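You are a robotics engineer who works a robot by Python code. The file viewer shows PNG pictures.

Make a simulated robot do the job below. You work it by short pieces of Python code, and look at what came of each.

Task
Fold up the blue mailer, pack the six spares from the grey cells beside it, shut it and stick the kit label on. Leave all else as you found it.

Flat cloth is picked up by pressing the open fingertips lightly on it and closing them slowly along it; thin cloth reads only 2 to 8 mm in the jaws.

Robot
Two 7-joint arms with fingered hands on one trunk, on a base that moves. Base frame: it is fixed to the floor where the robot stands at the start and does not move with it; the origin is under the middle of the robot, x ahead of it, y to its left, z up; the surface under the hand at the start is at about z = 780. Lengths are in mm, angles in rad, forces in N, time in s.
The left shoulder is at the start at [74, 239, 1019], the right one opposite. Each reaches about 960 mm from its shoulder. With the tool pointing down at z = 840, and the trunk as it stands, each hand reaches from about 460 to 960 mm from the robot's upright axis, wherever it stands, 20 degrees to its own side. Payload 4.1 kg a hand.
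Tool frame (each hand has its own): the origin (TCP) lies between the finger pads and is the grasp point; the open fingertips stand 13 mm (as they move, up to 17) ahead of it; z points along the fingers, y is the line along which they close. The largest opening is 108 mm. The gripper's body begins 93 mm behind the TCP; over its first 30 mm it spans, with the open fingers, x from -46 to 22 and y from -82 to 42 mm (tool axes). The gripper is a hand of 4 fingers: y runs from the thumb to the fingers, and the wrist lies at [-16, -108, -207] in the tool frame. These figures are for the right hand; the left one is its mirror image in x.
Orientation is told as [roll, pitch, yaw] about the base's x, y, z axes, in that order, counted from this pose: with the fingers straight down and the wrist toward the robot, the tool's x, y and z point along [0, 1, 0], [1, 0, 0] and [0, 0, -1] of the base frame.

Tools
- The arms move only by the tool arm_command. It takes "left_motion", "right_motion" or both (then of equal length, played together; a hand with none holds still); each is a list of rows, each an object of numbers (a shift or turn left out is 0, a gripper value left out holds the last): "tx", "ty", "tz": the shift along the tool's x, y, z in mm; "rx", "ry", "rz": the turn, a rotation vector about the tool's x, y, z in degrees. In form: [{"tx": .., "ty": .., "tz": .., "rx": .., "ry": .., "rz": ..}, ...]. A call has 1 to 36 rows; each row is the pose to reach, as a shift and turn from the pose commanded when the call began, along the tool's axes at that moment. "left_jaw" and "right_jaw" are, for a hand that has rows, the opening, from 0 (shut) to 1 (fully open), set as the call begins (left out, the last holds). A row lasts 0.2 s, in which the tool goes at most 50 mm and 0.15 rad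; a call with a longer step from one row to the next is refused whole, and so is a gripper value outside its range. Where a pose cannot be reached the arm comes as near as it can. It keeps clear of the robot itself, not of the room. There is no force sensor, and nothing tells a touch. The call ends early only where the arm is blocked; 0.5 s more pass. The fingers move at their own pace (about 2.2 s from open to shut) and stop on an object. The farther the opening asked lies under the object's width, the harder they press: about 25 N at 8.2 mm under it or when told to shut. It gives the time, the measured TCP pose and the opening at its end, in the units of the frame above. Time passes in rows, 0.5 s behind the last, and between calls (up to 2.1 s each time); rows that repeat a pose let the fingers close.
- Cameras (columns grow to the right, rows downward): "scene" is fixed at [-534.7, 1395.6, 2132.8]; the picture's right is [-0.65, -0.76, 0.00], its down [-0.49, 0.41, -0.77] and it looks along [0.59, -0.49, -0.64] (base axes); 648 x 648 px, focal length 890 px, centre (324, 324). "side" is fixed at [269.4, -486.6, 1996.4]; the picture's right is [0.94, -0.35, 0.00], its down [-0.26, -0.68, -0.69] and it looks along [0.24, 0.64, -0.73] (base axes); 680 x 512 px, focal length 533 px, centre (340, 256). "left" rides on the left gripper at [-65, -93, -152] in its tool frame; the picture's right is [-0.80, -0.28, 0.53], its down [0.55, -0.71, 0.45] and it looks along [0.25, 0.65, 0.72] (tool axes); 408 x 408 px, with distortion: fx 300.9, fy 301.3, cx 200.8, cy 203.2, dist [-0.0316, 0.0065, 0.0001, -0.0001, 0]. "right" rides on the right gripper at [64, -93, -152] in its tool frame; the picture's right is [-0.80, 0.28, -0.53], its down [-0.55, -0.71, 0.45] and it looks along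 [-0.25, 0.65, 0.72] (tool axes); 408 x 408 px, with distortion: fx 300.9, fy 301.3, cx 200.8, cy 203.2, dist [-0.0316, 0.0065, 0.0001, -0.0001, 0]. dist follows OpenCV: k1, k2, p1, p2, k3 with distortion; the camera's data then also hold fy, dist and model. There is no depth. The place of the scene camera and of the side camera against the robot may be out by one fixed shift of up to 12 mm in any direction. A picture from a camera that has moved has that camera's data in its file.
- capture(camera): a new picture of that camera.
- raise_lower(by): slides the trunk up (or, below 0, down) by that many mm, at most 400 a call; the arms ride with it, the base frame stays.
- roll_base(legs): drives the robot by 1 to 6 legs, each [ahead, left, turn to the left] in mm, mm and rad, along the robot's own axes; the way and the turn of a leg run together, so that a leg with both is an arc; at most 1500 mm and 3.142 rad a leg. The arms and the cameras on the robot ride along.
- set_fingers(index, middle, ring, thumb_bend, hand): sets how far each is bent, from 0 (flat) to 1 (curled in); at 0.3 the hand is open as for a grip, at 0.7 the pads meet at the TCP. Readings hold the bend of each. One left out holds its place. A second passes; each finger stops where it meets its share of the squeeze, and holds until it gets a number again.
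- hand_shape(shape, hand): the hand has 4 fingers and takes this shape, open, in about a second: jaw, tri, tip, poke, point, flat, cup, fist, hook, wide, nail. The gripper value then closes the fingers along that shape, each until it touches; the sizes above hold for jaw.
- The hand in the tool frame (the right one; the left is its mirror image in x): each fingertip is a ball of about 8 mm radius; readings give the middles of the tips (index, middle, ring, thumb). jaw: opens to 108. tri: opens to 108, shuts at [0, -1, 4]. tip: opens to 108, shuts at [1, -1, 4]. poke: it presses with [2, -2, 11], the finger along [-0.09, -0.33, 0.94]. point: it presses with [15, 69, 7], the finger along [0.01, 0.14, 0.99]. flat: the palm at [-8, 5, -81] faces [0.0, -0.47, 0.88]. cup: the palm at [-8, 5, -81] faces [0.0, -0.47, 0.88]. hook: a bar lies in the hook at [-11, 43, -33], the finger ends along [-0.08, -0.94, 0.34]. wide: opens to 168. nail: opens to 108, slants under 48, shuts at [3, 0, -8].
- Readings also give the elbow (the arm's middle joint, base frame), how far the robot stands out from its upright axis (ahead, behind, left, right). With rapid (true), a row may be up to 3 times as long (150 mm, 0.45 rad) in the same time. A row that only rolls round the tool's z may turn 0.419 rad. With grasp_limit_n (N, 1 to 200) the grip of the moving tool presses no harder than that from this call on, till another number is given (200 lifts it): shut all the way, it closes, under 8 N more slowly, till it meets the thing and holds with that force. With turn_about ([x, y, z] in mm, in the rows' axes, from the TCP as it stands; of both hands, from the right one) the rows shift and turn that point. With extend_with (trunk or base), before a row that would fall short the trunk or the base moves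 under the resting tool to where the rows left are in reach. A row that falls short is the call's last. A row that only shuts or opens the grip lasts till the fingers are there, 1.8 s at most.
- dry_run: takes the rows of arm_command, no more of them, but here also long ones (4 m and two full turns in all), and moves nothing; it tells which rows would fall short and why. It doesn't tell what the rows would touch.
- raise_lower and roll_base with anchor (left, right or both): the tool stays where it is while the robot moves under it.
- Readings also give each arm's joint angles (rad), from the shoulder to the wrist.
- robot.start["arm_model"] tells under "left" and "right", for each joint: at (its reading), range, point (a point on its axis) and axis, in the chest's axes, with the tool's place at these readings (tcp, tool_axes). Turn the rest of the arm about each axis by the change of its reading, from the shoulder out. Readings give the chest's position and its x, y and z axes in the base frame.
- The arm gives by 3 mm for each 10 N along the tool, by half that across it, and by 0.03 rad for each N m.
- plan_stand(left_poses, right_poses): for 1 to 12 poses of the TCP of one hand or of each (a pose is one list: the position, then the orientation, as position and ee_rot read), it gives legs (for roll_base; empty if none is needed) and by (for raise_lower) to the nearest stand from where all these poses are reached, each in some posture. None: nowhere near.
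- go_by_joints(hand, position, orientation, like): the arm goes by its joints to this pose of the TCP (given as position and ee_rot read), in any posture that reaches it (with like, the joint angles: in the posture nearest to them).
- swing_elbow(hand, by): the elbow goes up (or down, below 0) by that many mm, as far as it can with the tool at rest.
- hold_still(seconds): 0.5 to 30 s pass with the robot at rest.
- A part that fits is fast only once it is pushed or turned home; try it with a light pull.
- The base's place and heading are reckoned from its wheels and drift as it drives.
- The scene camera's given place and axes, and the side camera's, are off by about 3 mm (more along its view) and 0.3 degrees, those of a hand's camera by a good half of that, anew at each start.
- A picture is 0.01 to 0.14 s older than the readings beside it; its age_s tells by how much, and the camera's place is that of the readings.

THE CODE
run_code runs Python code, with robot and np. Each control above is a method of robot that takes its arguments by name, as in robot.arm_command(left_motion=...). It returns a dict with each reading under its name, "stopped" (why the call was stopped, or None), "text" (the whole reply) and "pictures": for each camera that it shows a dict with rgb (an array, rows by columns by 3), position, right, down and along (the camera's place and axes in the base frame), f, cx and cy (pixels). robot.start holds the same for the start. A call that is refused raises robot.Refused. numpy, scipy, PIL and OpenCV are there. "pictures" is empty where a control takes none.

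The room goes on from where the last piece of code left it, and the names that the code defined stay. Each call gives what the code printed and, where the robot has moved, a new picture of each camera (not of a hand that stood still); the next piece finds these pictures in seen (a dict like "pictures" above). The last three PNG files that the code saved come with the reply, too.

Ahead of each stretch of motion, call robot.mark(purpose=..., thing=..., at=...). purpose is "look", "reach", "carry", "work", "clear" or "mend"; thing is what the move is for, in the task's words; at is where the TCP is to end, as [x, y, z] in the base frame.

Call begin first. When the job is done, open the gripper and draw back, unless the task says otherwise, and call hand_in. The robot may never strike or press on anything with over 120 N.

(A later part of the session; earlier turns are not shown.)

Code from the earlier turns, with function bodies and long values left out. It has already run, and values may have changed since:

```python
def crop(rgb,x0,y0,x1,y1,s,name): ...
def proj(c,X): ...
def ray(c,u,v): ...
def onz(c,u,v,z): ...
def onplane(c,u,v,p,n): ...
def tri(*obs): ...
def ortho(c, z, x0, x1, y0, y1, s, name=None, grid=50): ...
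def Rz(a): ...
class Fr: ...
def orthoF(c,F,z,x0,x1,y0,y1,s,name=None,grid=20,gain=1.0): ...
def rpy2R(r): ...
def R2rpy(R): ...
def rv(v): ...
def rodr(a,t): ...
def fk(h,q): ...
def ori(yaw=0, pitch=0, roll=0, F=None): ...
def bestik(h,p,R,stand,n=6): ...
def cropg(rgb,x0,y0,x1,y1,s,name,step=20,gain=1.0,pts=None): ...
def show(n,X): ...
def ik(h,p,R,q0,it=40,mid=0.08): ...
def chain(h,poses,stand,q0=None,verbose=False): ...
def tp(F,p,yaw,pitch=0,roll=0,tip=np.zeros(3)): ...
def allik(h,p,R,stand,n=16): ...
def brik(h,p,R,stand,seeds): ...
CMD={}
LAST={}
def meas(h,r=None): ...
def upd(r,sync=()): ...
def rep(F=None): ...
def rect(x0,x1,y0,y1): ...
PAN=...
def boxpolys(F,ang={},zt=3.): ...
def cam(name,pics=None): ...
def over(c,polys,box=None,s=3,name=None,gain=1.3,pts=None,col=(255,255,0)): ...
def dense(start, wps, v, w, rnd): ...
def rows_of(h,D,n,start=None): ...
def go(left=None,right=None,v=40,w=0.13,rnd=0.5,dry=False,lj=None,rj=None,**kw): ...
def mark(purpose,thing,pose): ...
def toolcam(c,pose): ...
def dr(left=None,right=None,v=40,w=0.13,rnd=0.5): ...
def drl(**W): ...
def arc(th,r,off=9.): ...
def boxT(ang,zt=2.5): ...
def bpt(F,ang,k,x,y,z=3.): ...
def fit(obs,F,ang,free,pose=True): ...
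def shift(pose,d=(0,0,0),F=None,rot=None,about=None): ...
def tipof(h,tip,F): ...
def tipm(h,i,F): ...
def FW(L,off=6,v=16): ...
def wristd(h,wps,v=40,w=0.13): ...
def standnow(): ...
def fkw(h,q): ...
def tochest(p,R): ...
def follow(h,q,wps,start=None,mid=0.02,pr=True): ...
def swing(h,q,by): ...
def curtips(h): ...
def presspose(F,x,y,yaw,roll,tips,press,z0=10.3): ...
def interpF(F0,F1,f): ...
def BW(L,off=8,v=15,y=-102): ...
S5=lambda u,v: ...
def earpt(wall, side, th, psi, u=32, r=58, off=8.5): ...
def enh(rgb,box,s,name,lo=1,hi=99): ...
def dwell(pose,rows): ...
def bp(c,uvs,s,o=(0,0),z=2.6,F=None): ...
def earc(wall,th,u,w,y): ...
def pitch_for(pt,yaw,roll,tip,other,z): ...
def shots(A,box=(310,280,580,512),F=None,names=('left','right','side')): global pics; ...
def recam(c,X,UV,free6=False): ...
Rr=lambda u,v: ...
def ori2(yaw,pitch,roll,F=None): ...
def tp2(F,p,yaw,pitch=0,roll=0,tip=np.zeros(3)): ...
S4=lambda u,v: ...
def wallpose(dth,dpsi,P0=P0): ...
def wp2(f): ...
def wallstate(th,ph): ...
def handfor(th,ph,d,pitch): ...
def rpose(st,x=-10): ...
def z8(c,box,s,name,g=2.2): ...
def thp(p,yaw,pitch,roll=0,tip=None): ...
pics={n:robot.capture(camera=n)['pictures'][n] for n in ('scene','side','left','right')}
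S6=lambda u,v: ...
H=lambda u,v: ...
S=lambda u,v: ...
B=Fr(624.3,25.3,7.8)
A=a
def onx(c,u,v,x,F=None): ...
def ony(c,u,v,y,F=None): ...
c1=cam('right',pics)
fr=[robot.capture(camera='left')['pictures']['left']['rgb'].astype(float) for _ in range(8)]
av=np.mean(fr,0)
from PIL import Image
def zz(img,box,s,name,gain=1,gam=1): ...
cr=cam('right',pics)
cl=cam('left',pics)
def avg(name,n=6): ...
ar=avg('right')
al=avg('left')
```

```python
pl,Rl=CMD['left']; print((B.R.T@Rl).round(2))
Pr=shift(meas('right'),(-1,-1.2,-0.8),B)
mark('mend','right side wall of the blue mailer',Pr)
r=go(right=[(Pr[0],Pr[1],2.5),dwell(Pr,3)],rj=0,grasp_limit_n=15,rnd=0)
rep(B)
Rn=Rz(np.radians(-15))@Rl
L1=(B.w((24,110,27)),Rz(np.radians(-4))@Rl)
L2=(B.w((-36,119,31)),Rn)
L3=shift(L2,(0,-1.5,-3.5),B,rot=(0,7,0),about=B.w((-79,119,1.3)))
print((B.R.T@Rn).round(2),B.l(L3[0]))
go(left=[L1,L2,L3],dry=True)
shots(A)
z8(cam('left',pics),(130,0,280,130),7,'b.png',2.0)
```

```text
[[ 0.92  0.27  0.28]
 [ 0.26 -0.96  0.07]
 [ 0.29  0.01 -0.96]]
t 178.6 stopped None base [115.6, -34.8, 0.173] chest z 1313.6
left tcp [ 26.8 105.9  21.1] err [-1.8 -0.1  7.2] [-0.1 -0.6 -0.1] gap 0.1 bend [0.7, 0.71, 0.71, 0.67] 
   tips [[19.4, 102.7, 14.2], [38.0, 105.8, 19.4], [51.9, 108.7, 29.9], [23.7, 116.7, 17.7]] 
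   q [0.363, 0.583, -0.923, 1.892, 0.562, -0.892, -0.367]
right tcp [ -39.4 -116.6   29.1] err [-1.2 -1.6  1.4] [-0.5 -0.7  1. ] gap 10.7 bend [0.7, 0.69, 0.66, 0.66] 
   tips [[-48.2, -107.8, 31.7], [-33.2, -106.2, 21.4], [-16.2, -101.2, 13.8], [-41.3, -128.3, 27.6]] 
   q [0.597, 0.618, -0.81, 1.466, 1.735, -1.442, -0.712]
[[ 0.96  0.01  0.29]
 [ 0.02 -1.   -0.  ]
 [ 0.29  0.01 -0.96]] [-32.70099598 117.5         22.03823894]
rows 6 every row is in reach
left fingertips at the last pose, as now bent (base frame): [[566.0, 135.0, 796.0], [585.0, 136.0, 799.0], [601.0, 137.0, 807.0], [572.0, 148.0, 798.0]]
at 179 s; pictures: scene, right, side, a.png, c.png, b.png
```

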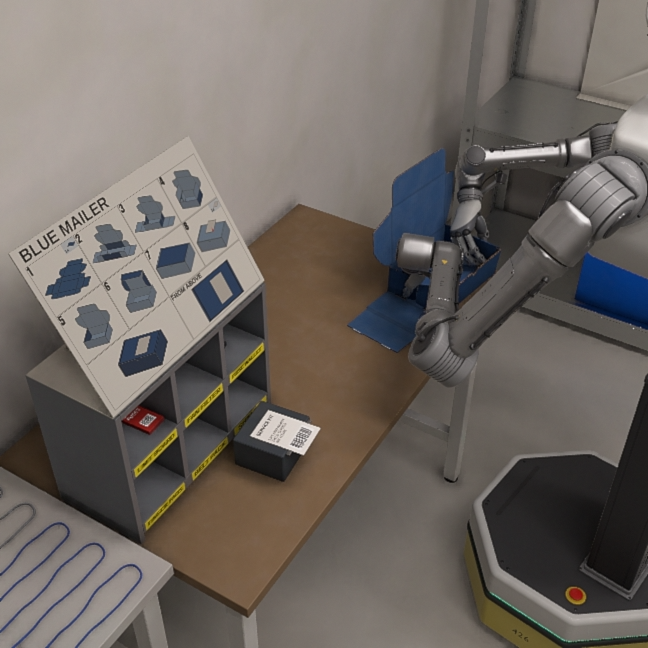

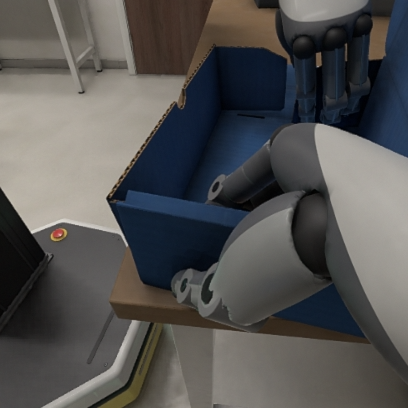

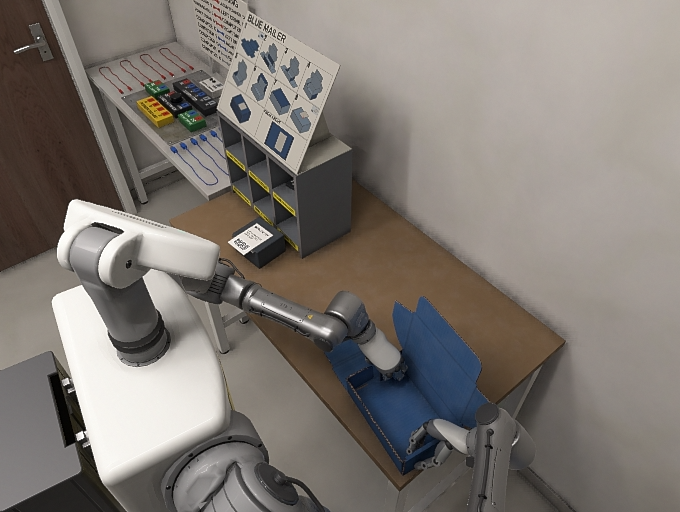

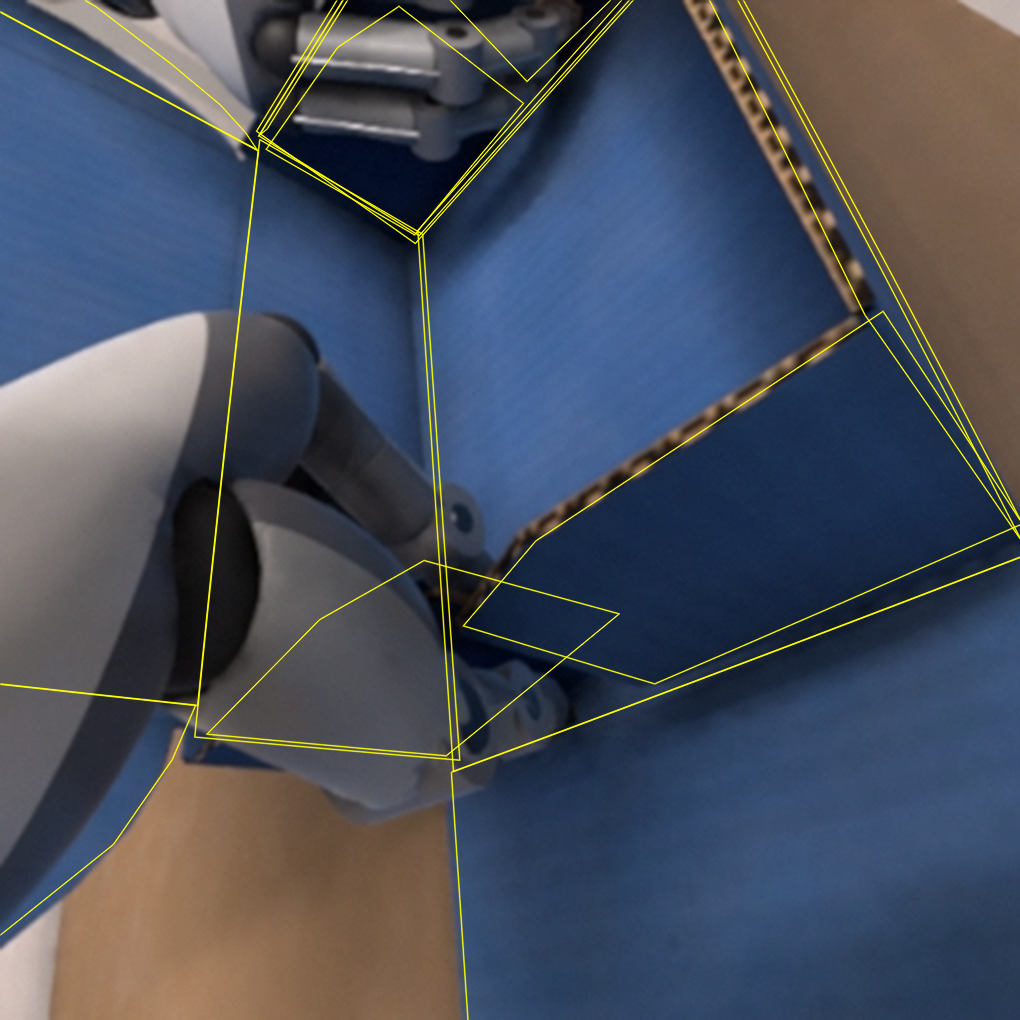

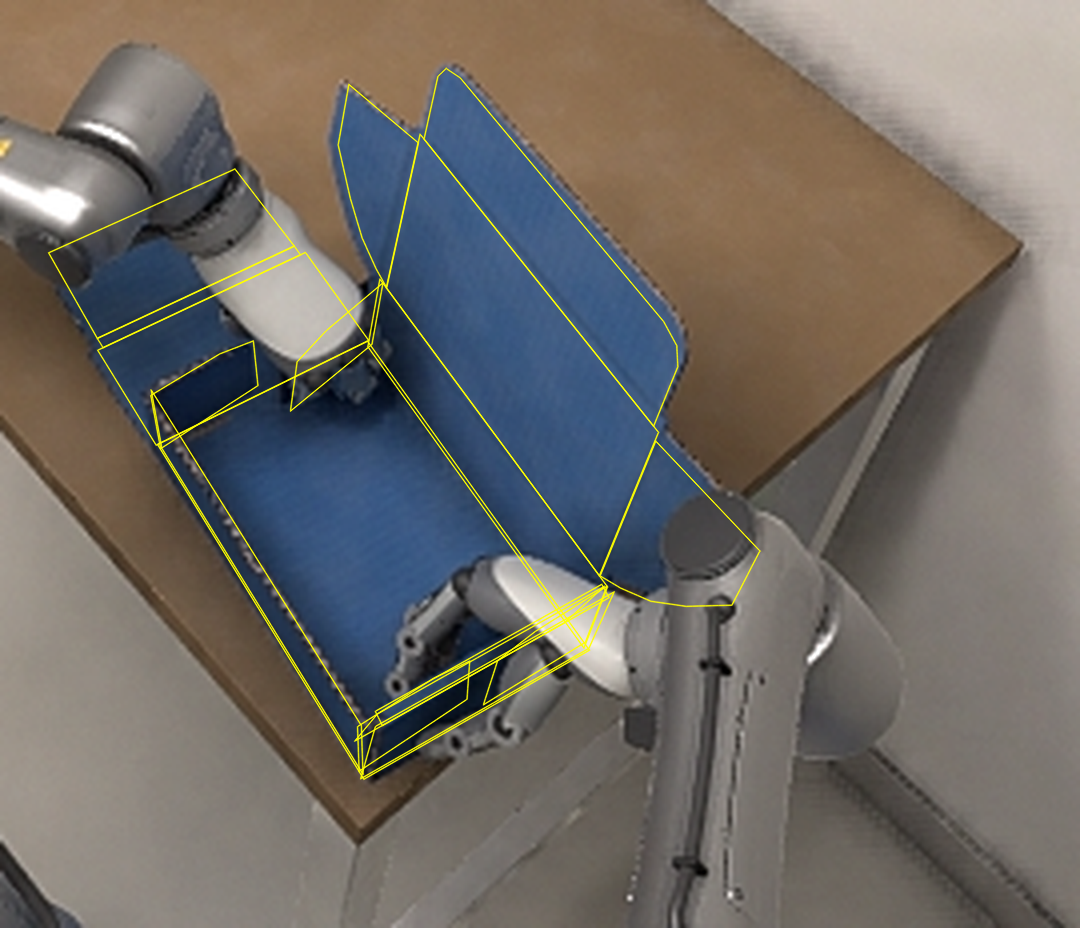

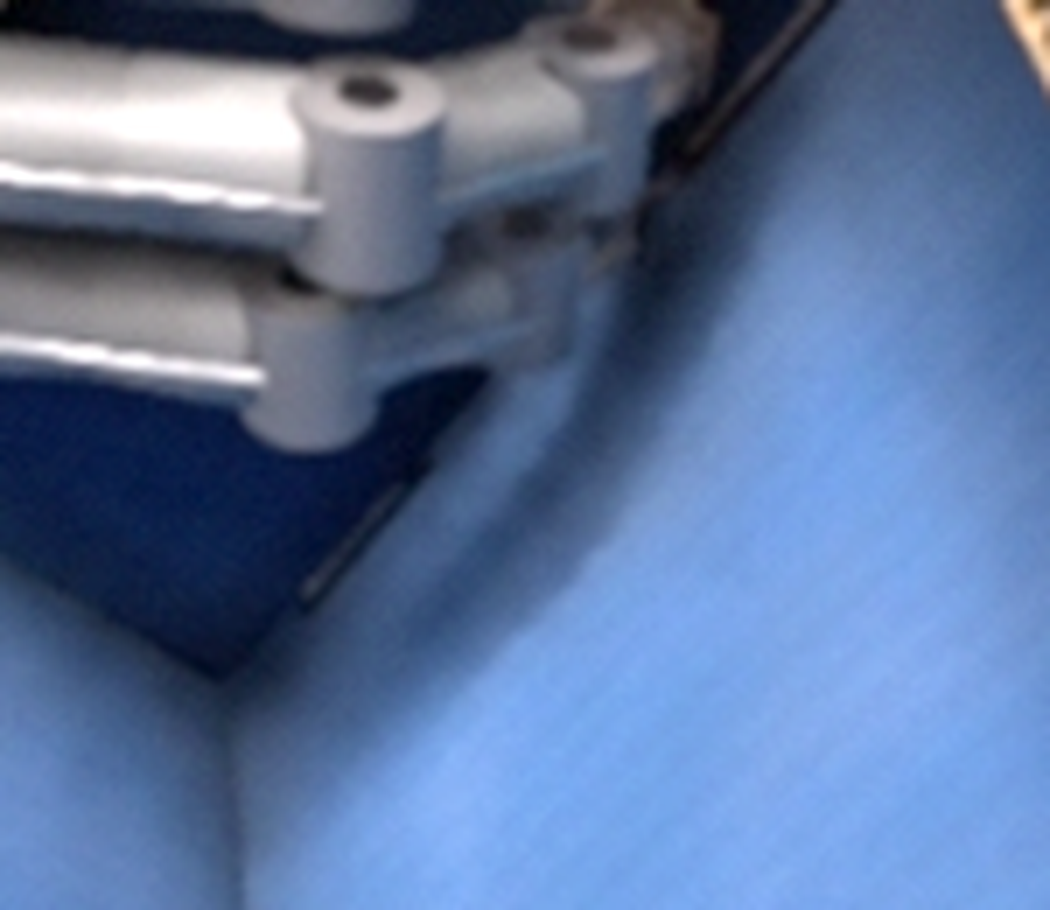

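```python
L0=(meas('left')[0],Rl)
L1=(B.w((18,112,29)),Rz(np.radians(-6))@Rl)
L2=(B.w((-35,118.5,31)),Rn)
mark('reach','front ear of the blue mailer',L2)
r=go(left=[(L0[0],L0[1],4),(L1[0],L1[1],8),(L2[0],L2[1],20)],lj=0.36)
rep(B)
shots(A)
```

```text
t 182.8 stopped None base [115.6, -34.8, 0.173] chest z 1314.0
left tcp [-35.9 118.3  31.6] err [-0.9 -0.2  0.6] [-0.1 -0.1 -0. ] gap 37.9 bend [0.55, 0.56, 0.56, 0.56] 
   tips [[-41.8, 90.6, 25.3], [-24.0, 91.4, 31.1], [-9.4, 91.1, 39.3], [-32.8, 146.0, 28.6]] 
   q [0.365, 0.752, -1.009, 2.065, 0.749, -0.852, -0.56]
right tcp [ -38.8 -114.2   29.5] err [-0.6  0.8  1.8] [-0.1 -0.7  0.3] gap 9.1 bend [0.68, 0.69, 0.66, 0.67] 
   tips [[-48.8, -104.7, 31.2], [-32.5, -103.6, 21.4], [-15.4, -99.0, 14.3], [-40.4, -125.0, 29.0]] 
   q [0.592, 0.62, -0.805, 1.471, 1.738, -1.433, -0.709]
at 183 s; pictures: scene, left, side, a.png, b.png, c.png
```

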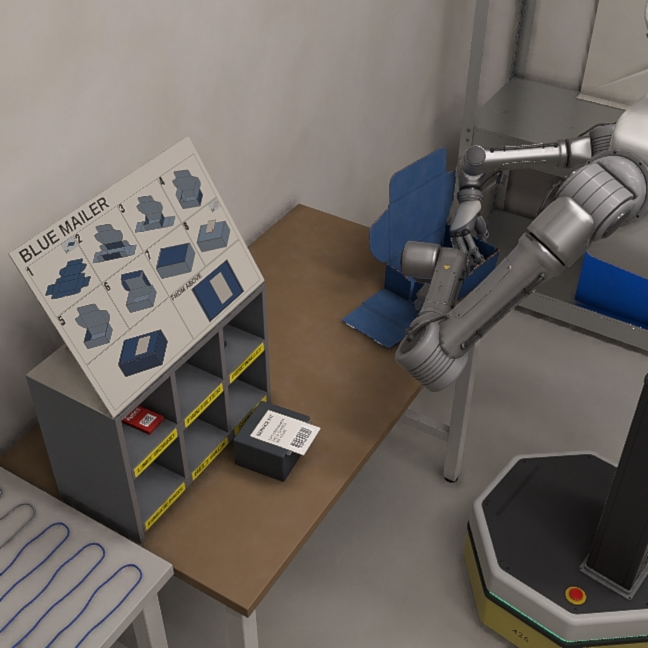

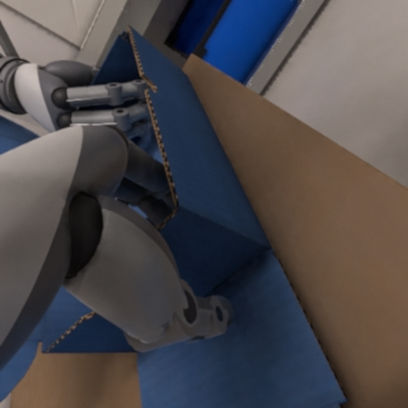

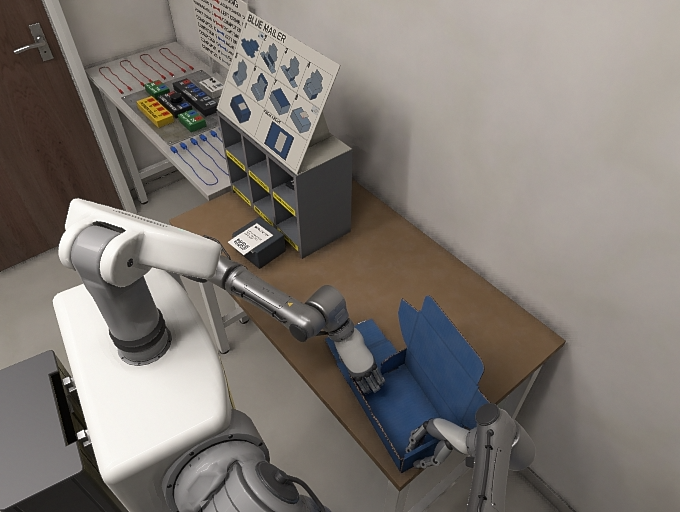

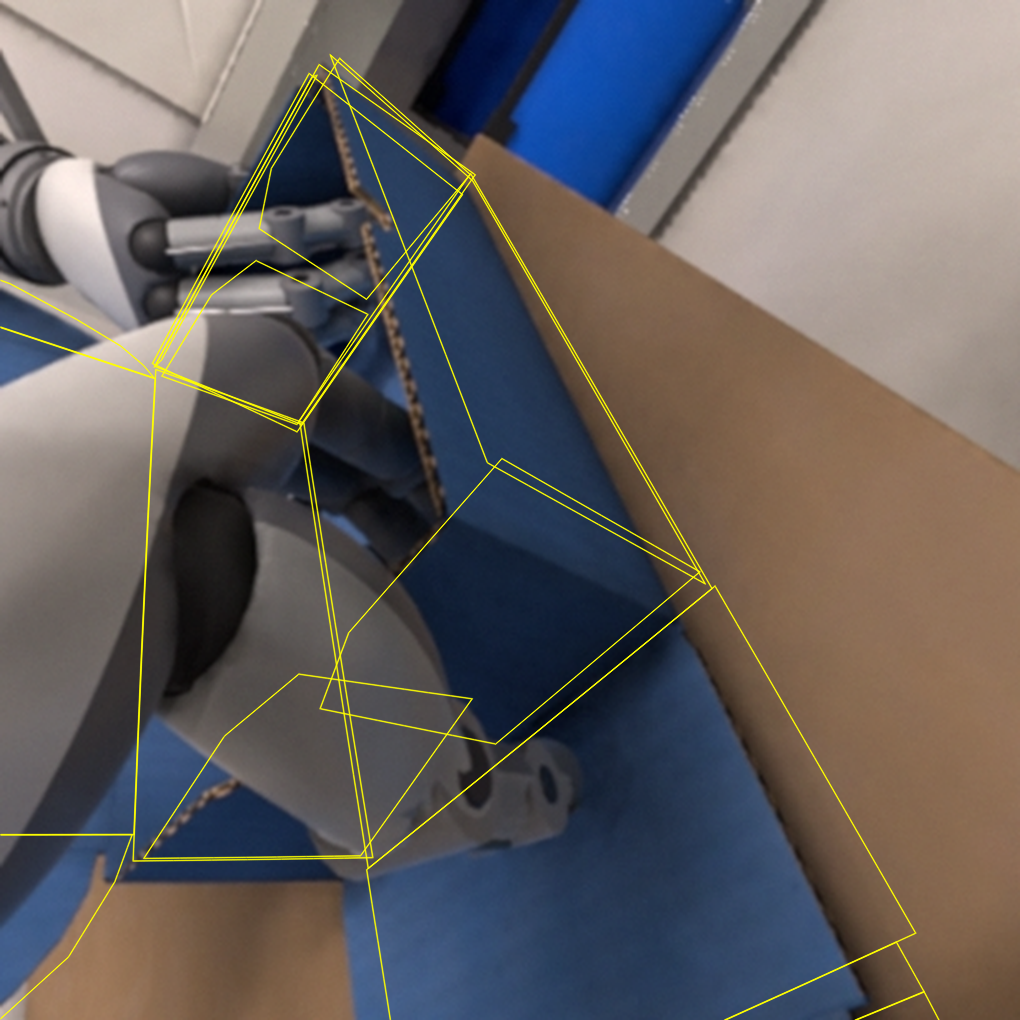

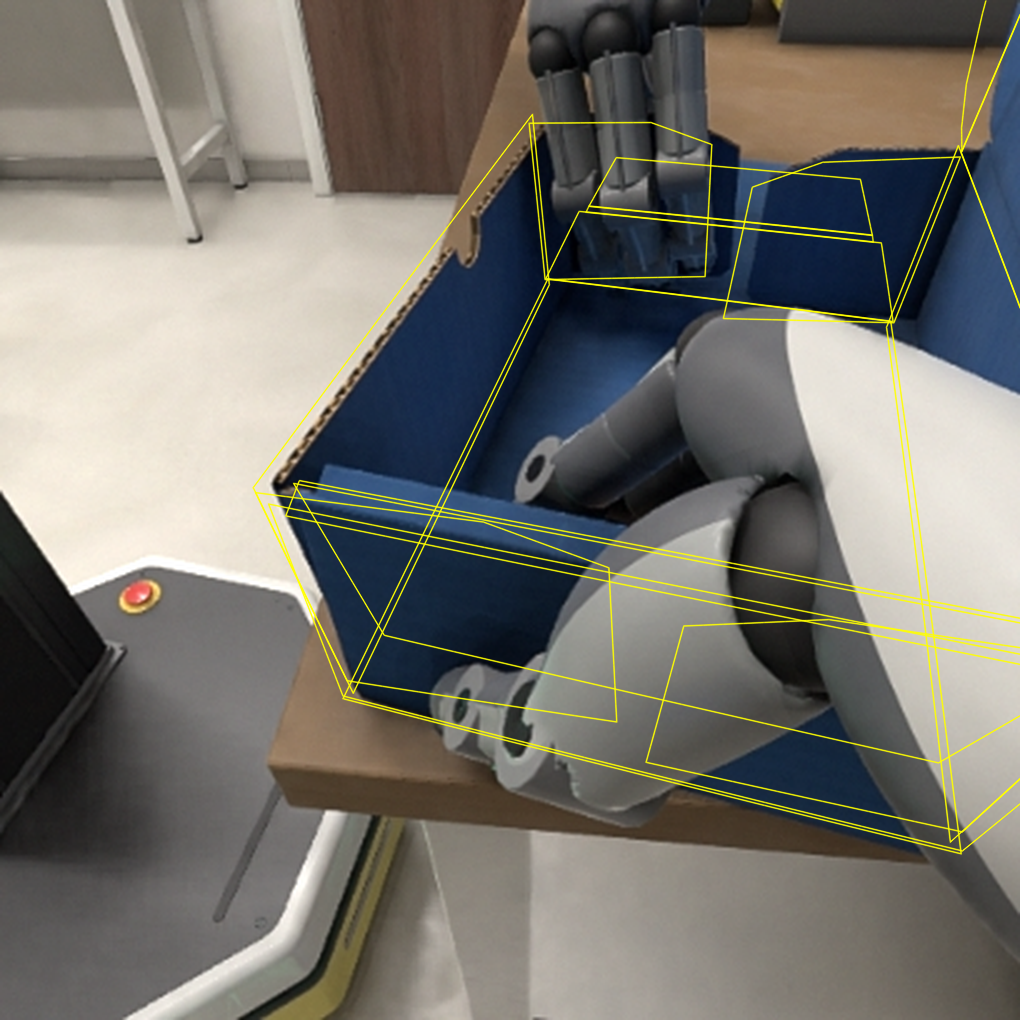

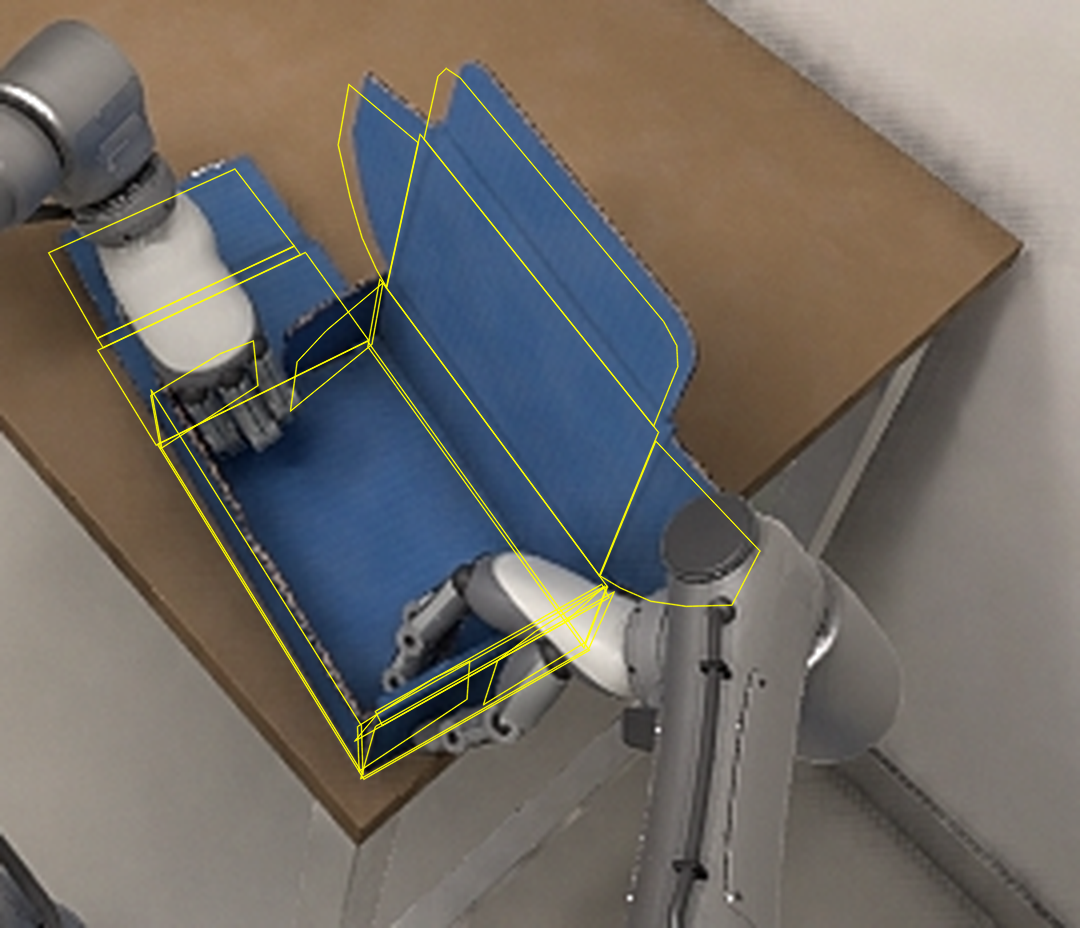

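```python
cl,cr,cs=cam('left',pics),cam('right',pics),cam('side',pics)
for k,sg in (('efR',-1),('efL',1)):
    par,hp,ha,poly=PAN[k]; PAN[k]=(par,hp,ha,[(-82.5,sg*116.5),(-82.5,sg*187),(-87,sg*191.5),(-143,sg*191.5),(-154.5,sg*167),(-154.5,sg*116.5)])
for k,sg in (('ebR',-1),('ebL',1)):
    par,hp,ha,poly=PAN[k]; PAN[k]=(par,hp,ha,[(82.5,sg*116.5),(82.5,sg*187),(87,sg*191.5),(143,sg*191.5),(154.5,sg*167),(154.5,sg*116.5)])
obs=[(cr,'front',(-157,-116.5,1.3),H(277,484)),
     (cr,'floor',(-79,-121,0),H(361,697)),
     (cr,'efL',(-143,191.5,1.5),H(740,145)),
     (cr,'ebL',(154.5,167,1.5),H(832,151)),
     (cr,'ebL',(143,191.5,1.5),H(768,176)),
     (cr,'back',(157.5,116.5,3),H(978,147)),
     (cl,'front',(-157,116.5,1.3),H(442,517)),
     (cl,'front',(-157,-116.5,1.3),H(324,70)),
     (cl,'floor',(-80,118,0),H(678,622)),
     (cl,'outL',(-80,198,1.5),H(862,1000)),
     (cl,'back',(157.5,116.5,1.3),H(108,878)),
     (cs,'inL',(73.5,281,3),S(245,156)),
     (cs,'outL',(80,198,3),S(317,243)),
     (cs,'tuck',(385,88,3),S(478,63)),
     (cs,'flL',(282,178.5,3),S(369,74)),
]
G,a=fit(obs,B,A,['front','back','efL','ebL','lid'])
over(cl,boxpolys(G,a),None,2.5,'a.png')
over(cr,boxpolys(G,a),None,2.5,'b.png')
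over(cs,boxpolys(G,a),(310,280,580,512),4,'c.png')
rep(G)
```

```text
Fr(632.7,28.9,6.33,780.0) {'front': 83.9, 'efL': 91.9, 'efR': 92.0, 'back': 92.6, 'flR': -16.8, 'lid': -7.0, 'ebR': 88.1, 'flL': 0.0, 'ebL': 92.1, 'tuck': 0.0, 'outR': 88.0, 'spR': 70.0, 'inR': 100.0} res [1.6, -2.2, 2.2, 0.8, 0.5, 0.2, 2.2, -0.5, -0.2, 0.2, 0.0, -0.1, 4.7, 0.6, 0.7, -0.4, 4.3, 1.3, 1.5, -3.2, 4.5, -0.9, 3.7, 1.4, 2.1, 0.2, 1.3, 1.8, -1.0, 0.7]
t 182.8 stopped None base [115.6, -34.8, 0.173] chest z 1314.0
left tcp [-47.6 114.6  31.6] err [-0.9 -0.3  0.6] [-0.1 -0.2 -0. ] gap 37.9 bend [0.55, 0.56, 0.56, 0.56] 
   tips [[-52.8, 86.8, 25.3], [-35.1, 88.1, 31.1], [-20.5, 88.2, 39.3], [-45.3, 142.4, 28.6]] 
   q [0.365, 0.752, -1.009, 2.065, 0.749, -0.852, -0.56]
right tcp [ -44.5 -117.8   29.5] err [-0.6  0.8  1.8] [-0.1 -0.7  0.3] gap 9.1 bend [0.68, 0.69, 0.66, 0.67] 
   tips [[-54.9, -108.6, 31.2], [-38.5, -107.1, 21.4], [-21.5, -102.0, 14.3], [-45.9, -128.6, 29.0]] 
   q [0.592, 0.62, -0.805, 1.471, 1.738, -1.433, -0.709]
at 183 s; pictures: a.png, b.png, c.png
```

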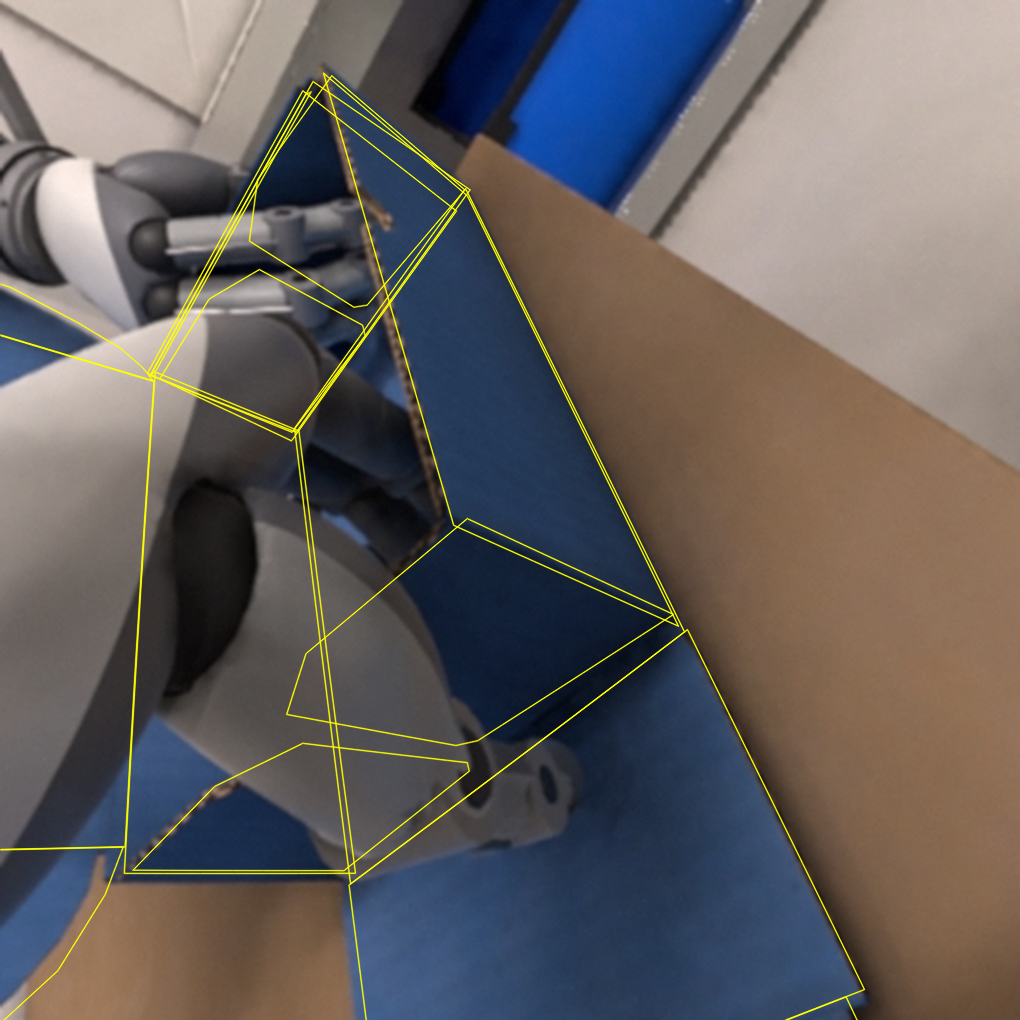

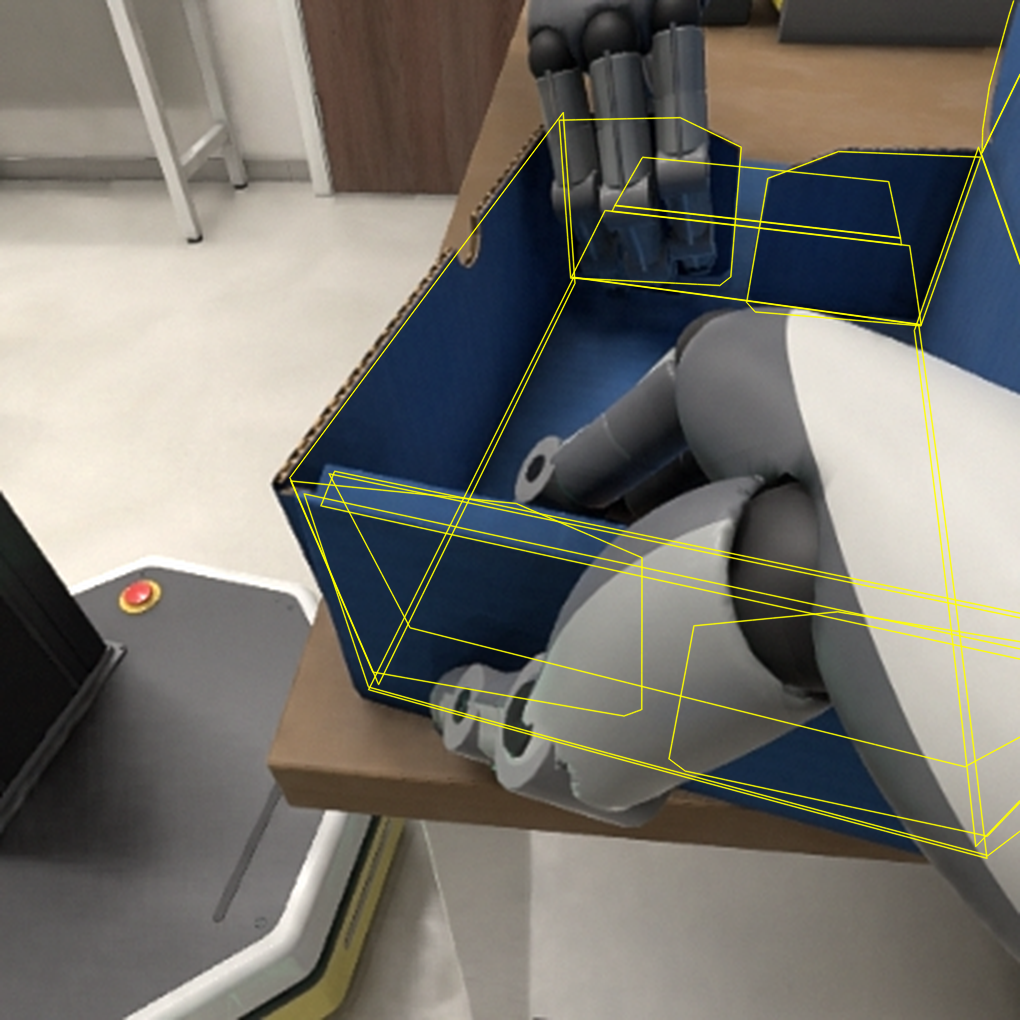

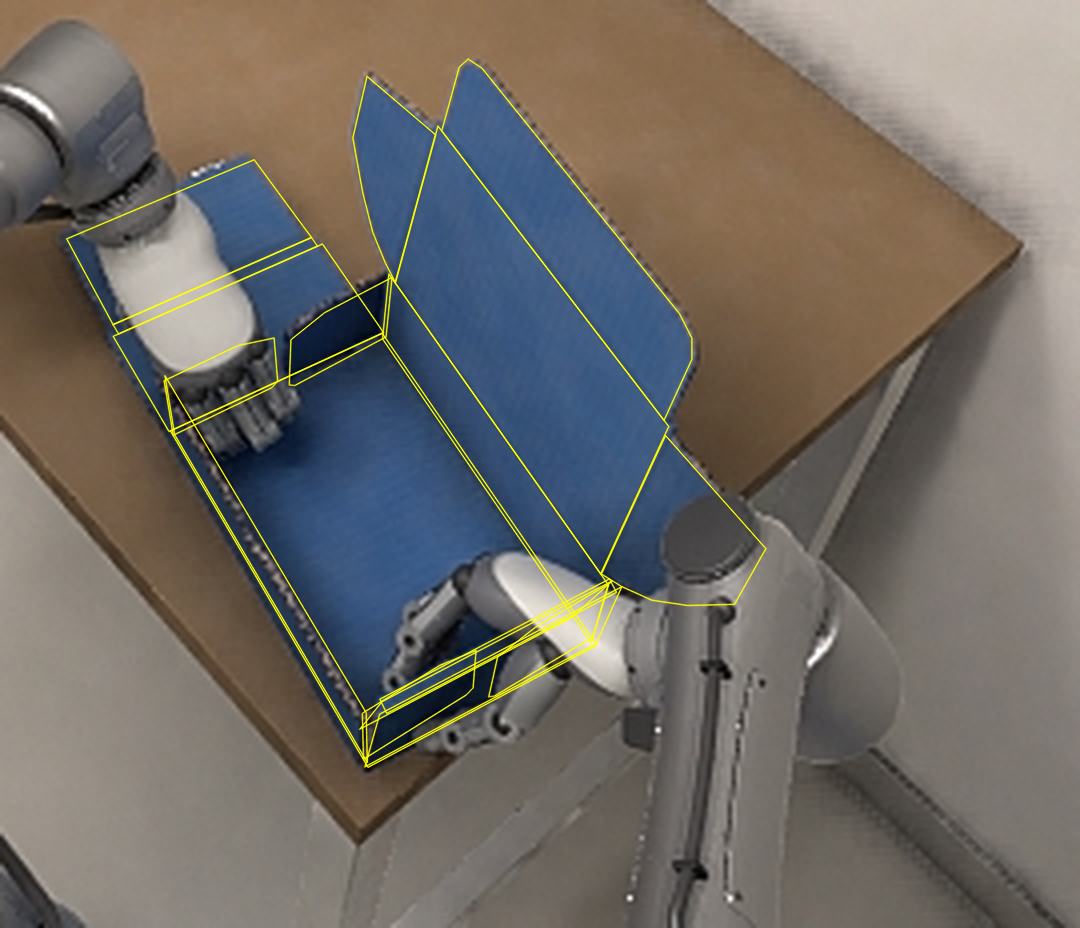

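```python
B=Fr(632.3,27.4,6.3); A=a
L2=(B.w((-34,116.5,31)),Rz(np.radians(-2))@CMD['left'][1])
L3=shift(L2,(0,0,-3.5),B,rot=(0,7.5,0),about=B.w((-79,117,1.3)))
print(B.l(L3[0]),(B.R.T@L3[1]).round(2))
mark('work','front wall of the blue mailer',L3)
r=go(left=[(L2[0],L2[1],7),dwell(L2,4),(L3[0],L3[1],2.5)],lj=0,rnd=0,w=0.04)
rep(B)
shots(A)
```

```text
[-30.50835333 116.5         21.37223373] [[ 0.99  0.01  0.16]
 [ 0.01 -1.   -0.01]
 [ 0.16  0.01 -0.99]]
t 185.3 stopped None base [115.5, -34.8, 0.173] chest z 1313.7
left tcp [-33.3 117.   25.5] err [-2.8  0.5  4.1] [ 0.2 -0.4 -0.3] gap 0.1 bend [0.71, 0.71, 0.71, 0.69] 
   tips [[-38.8, 113.2, 21.7], [-23.7, 112.9, 23.9], [-6.1, 113.4, 29.8], [-34.4, 125.1, 22.6]] 
   q [0.49, 0.75, -1.035, 1.962, 1.005, -0.881, -0.63]
right tcp [ -44.3 -116.4   29.5] err [-1.   0.7  1.8] [-0.2 -0.6  0.3] gap 8.7 bend [0.68, 0.69, 0.66, 0.67] 
   tips [[-53.5, -106.5, 30.8], [-38.4, -106.2, 21.8], [-21.4, -100.6, 14.3], [-45.7, -127.3, 29.1]] 
   q [0.593, 0.618, -0.805, 1.466, 1.74, -1.435, -0.712]
at 185 s; pictures: scene, left, side, a.png, b.png, c.png
```

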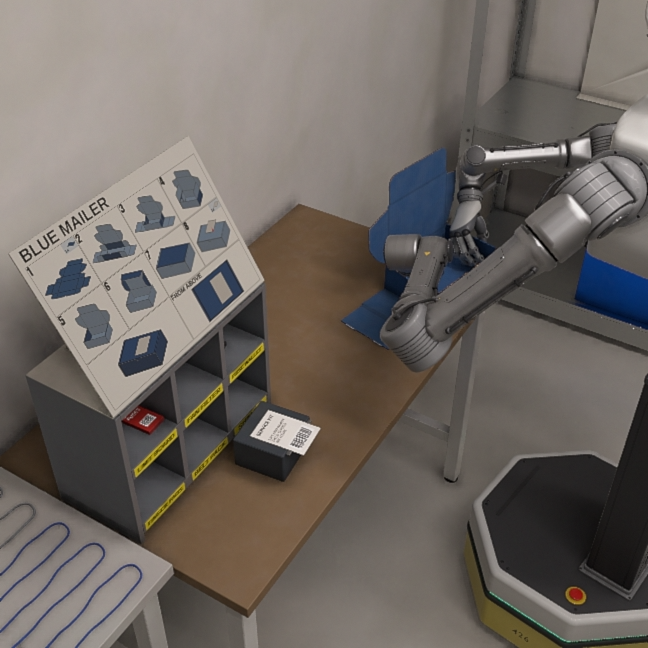

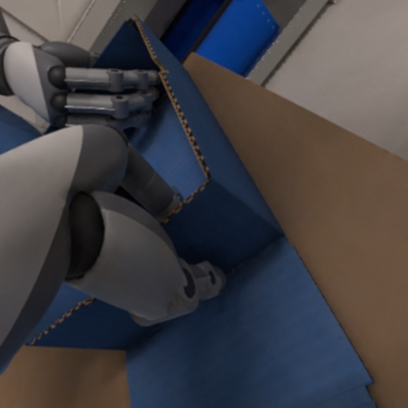

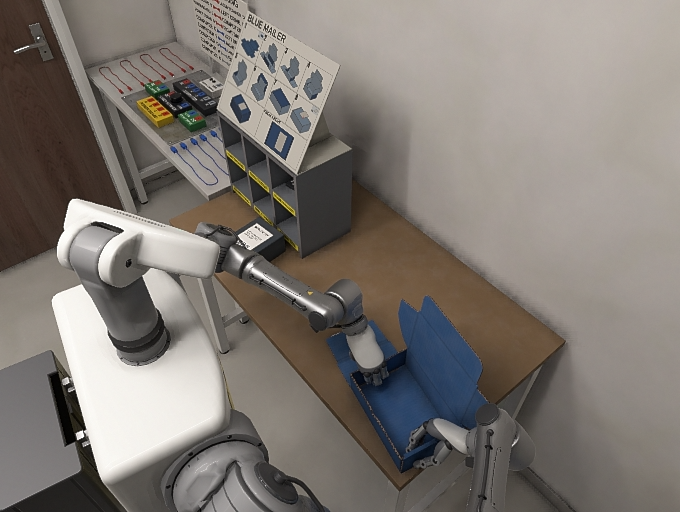

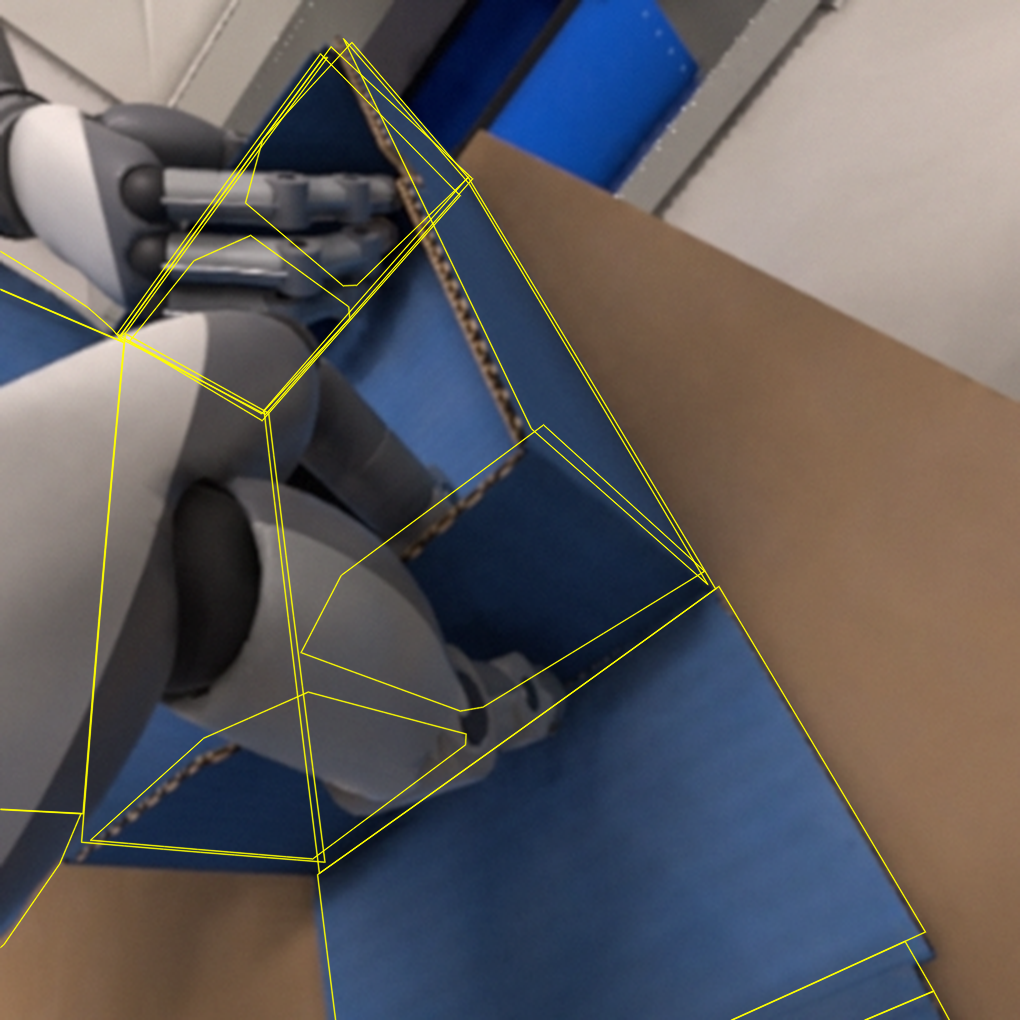

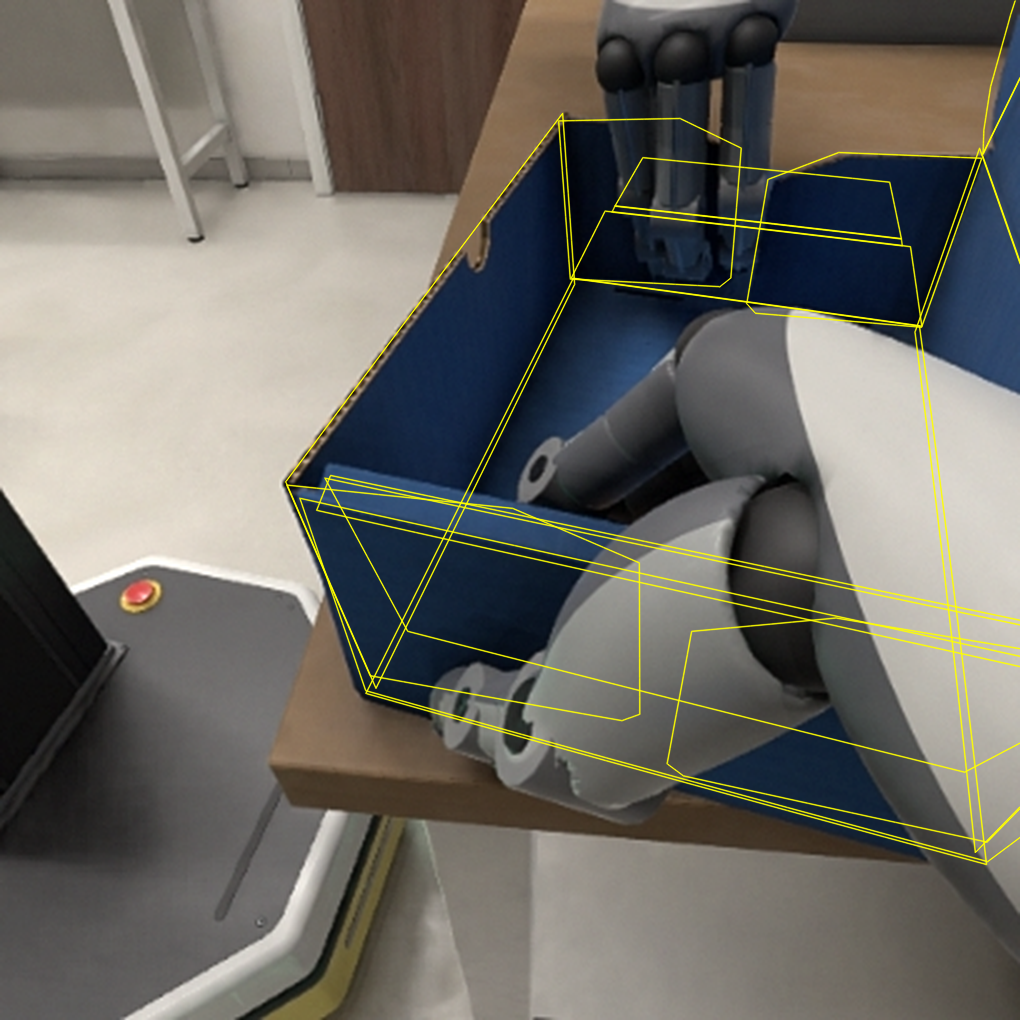

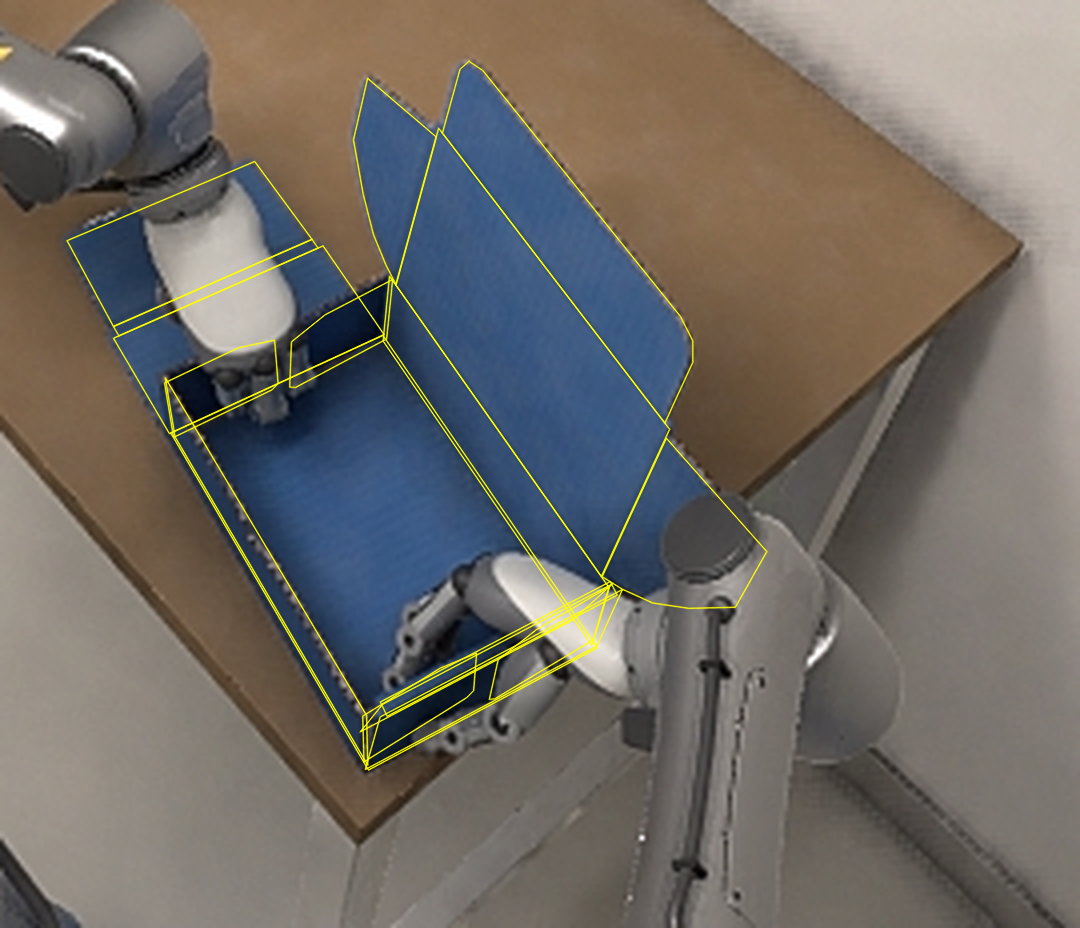

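```python
ar=avg('right')
zz(ar,(105,175,155,215),22,'a.png',1.5,0.85)
zz(ar,(215,30,400,140),6,'b.png',2.2,0.8)
cr=cam('right',pics)
print(LAST['r']['left_fingertips'])
```

```text
[[-6.1, 3.7, 2.8], [9.2, 4.1, 3.2], [27.5, 3.6, 0.4], [-1.6, -8.2, 2.6]]
at 185 s; pictures: a.png, b.png
```

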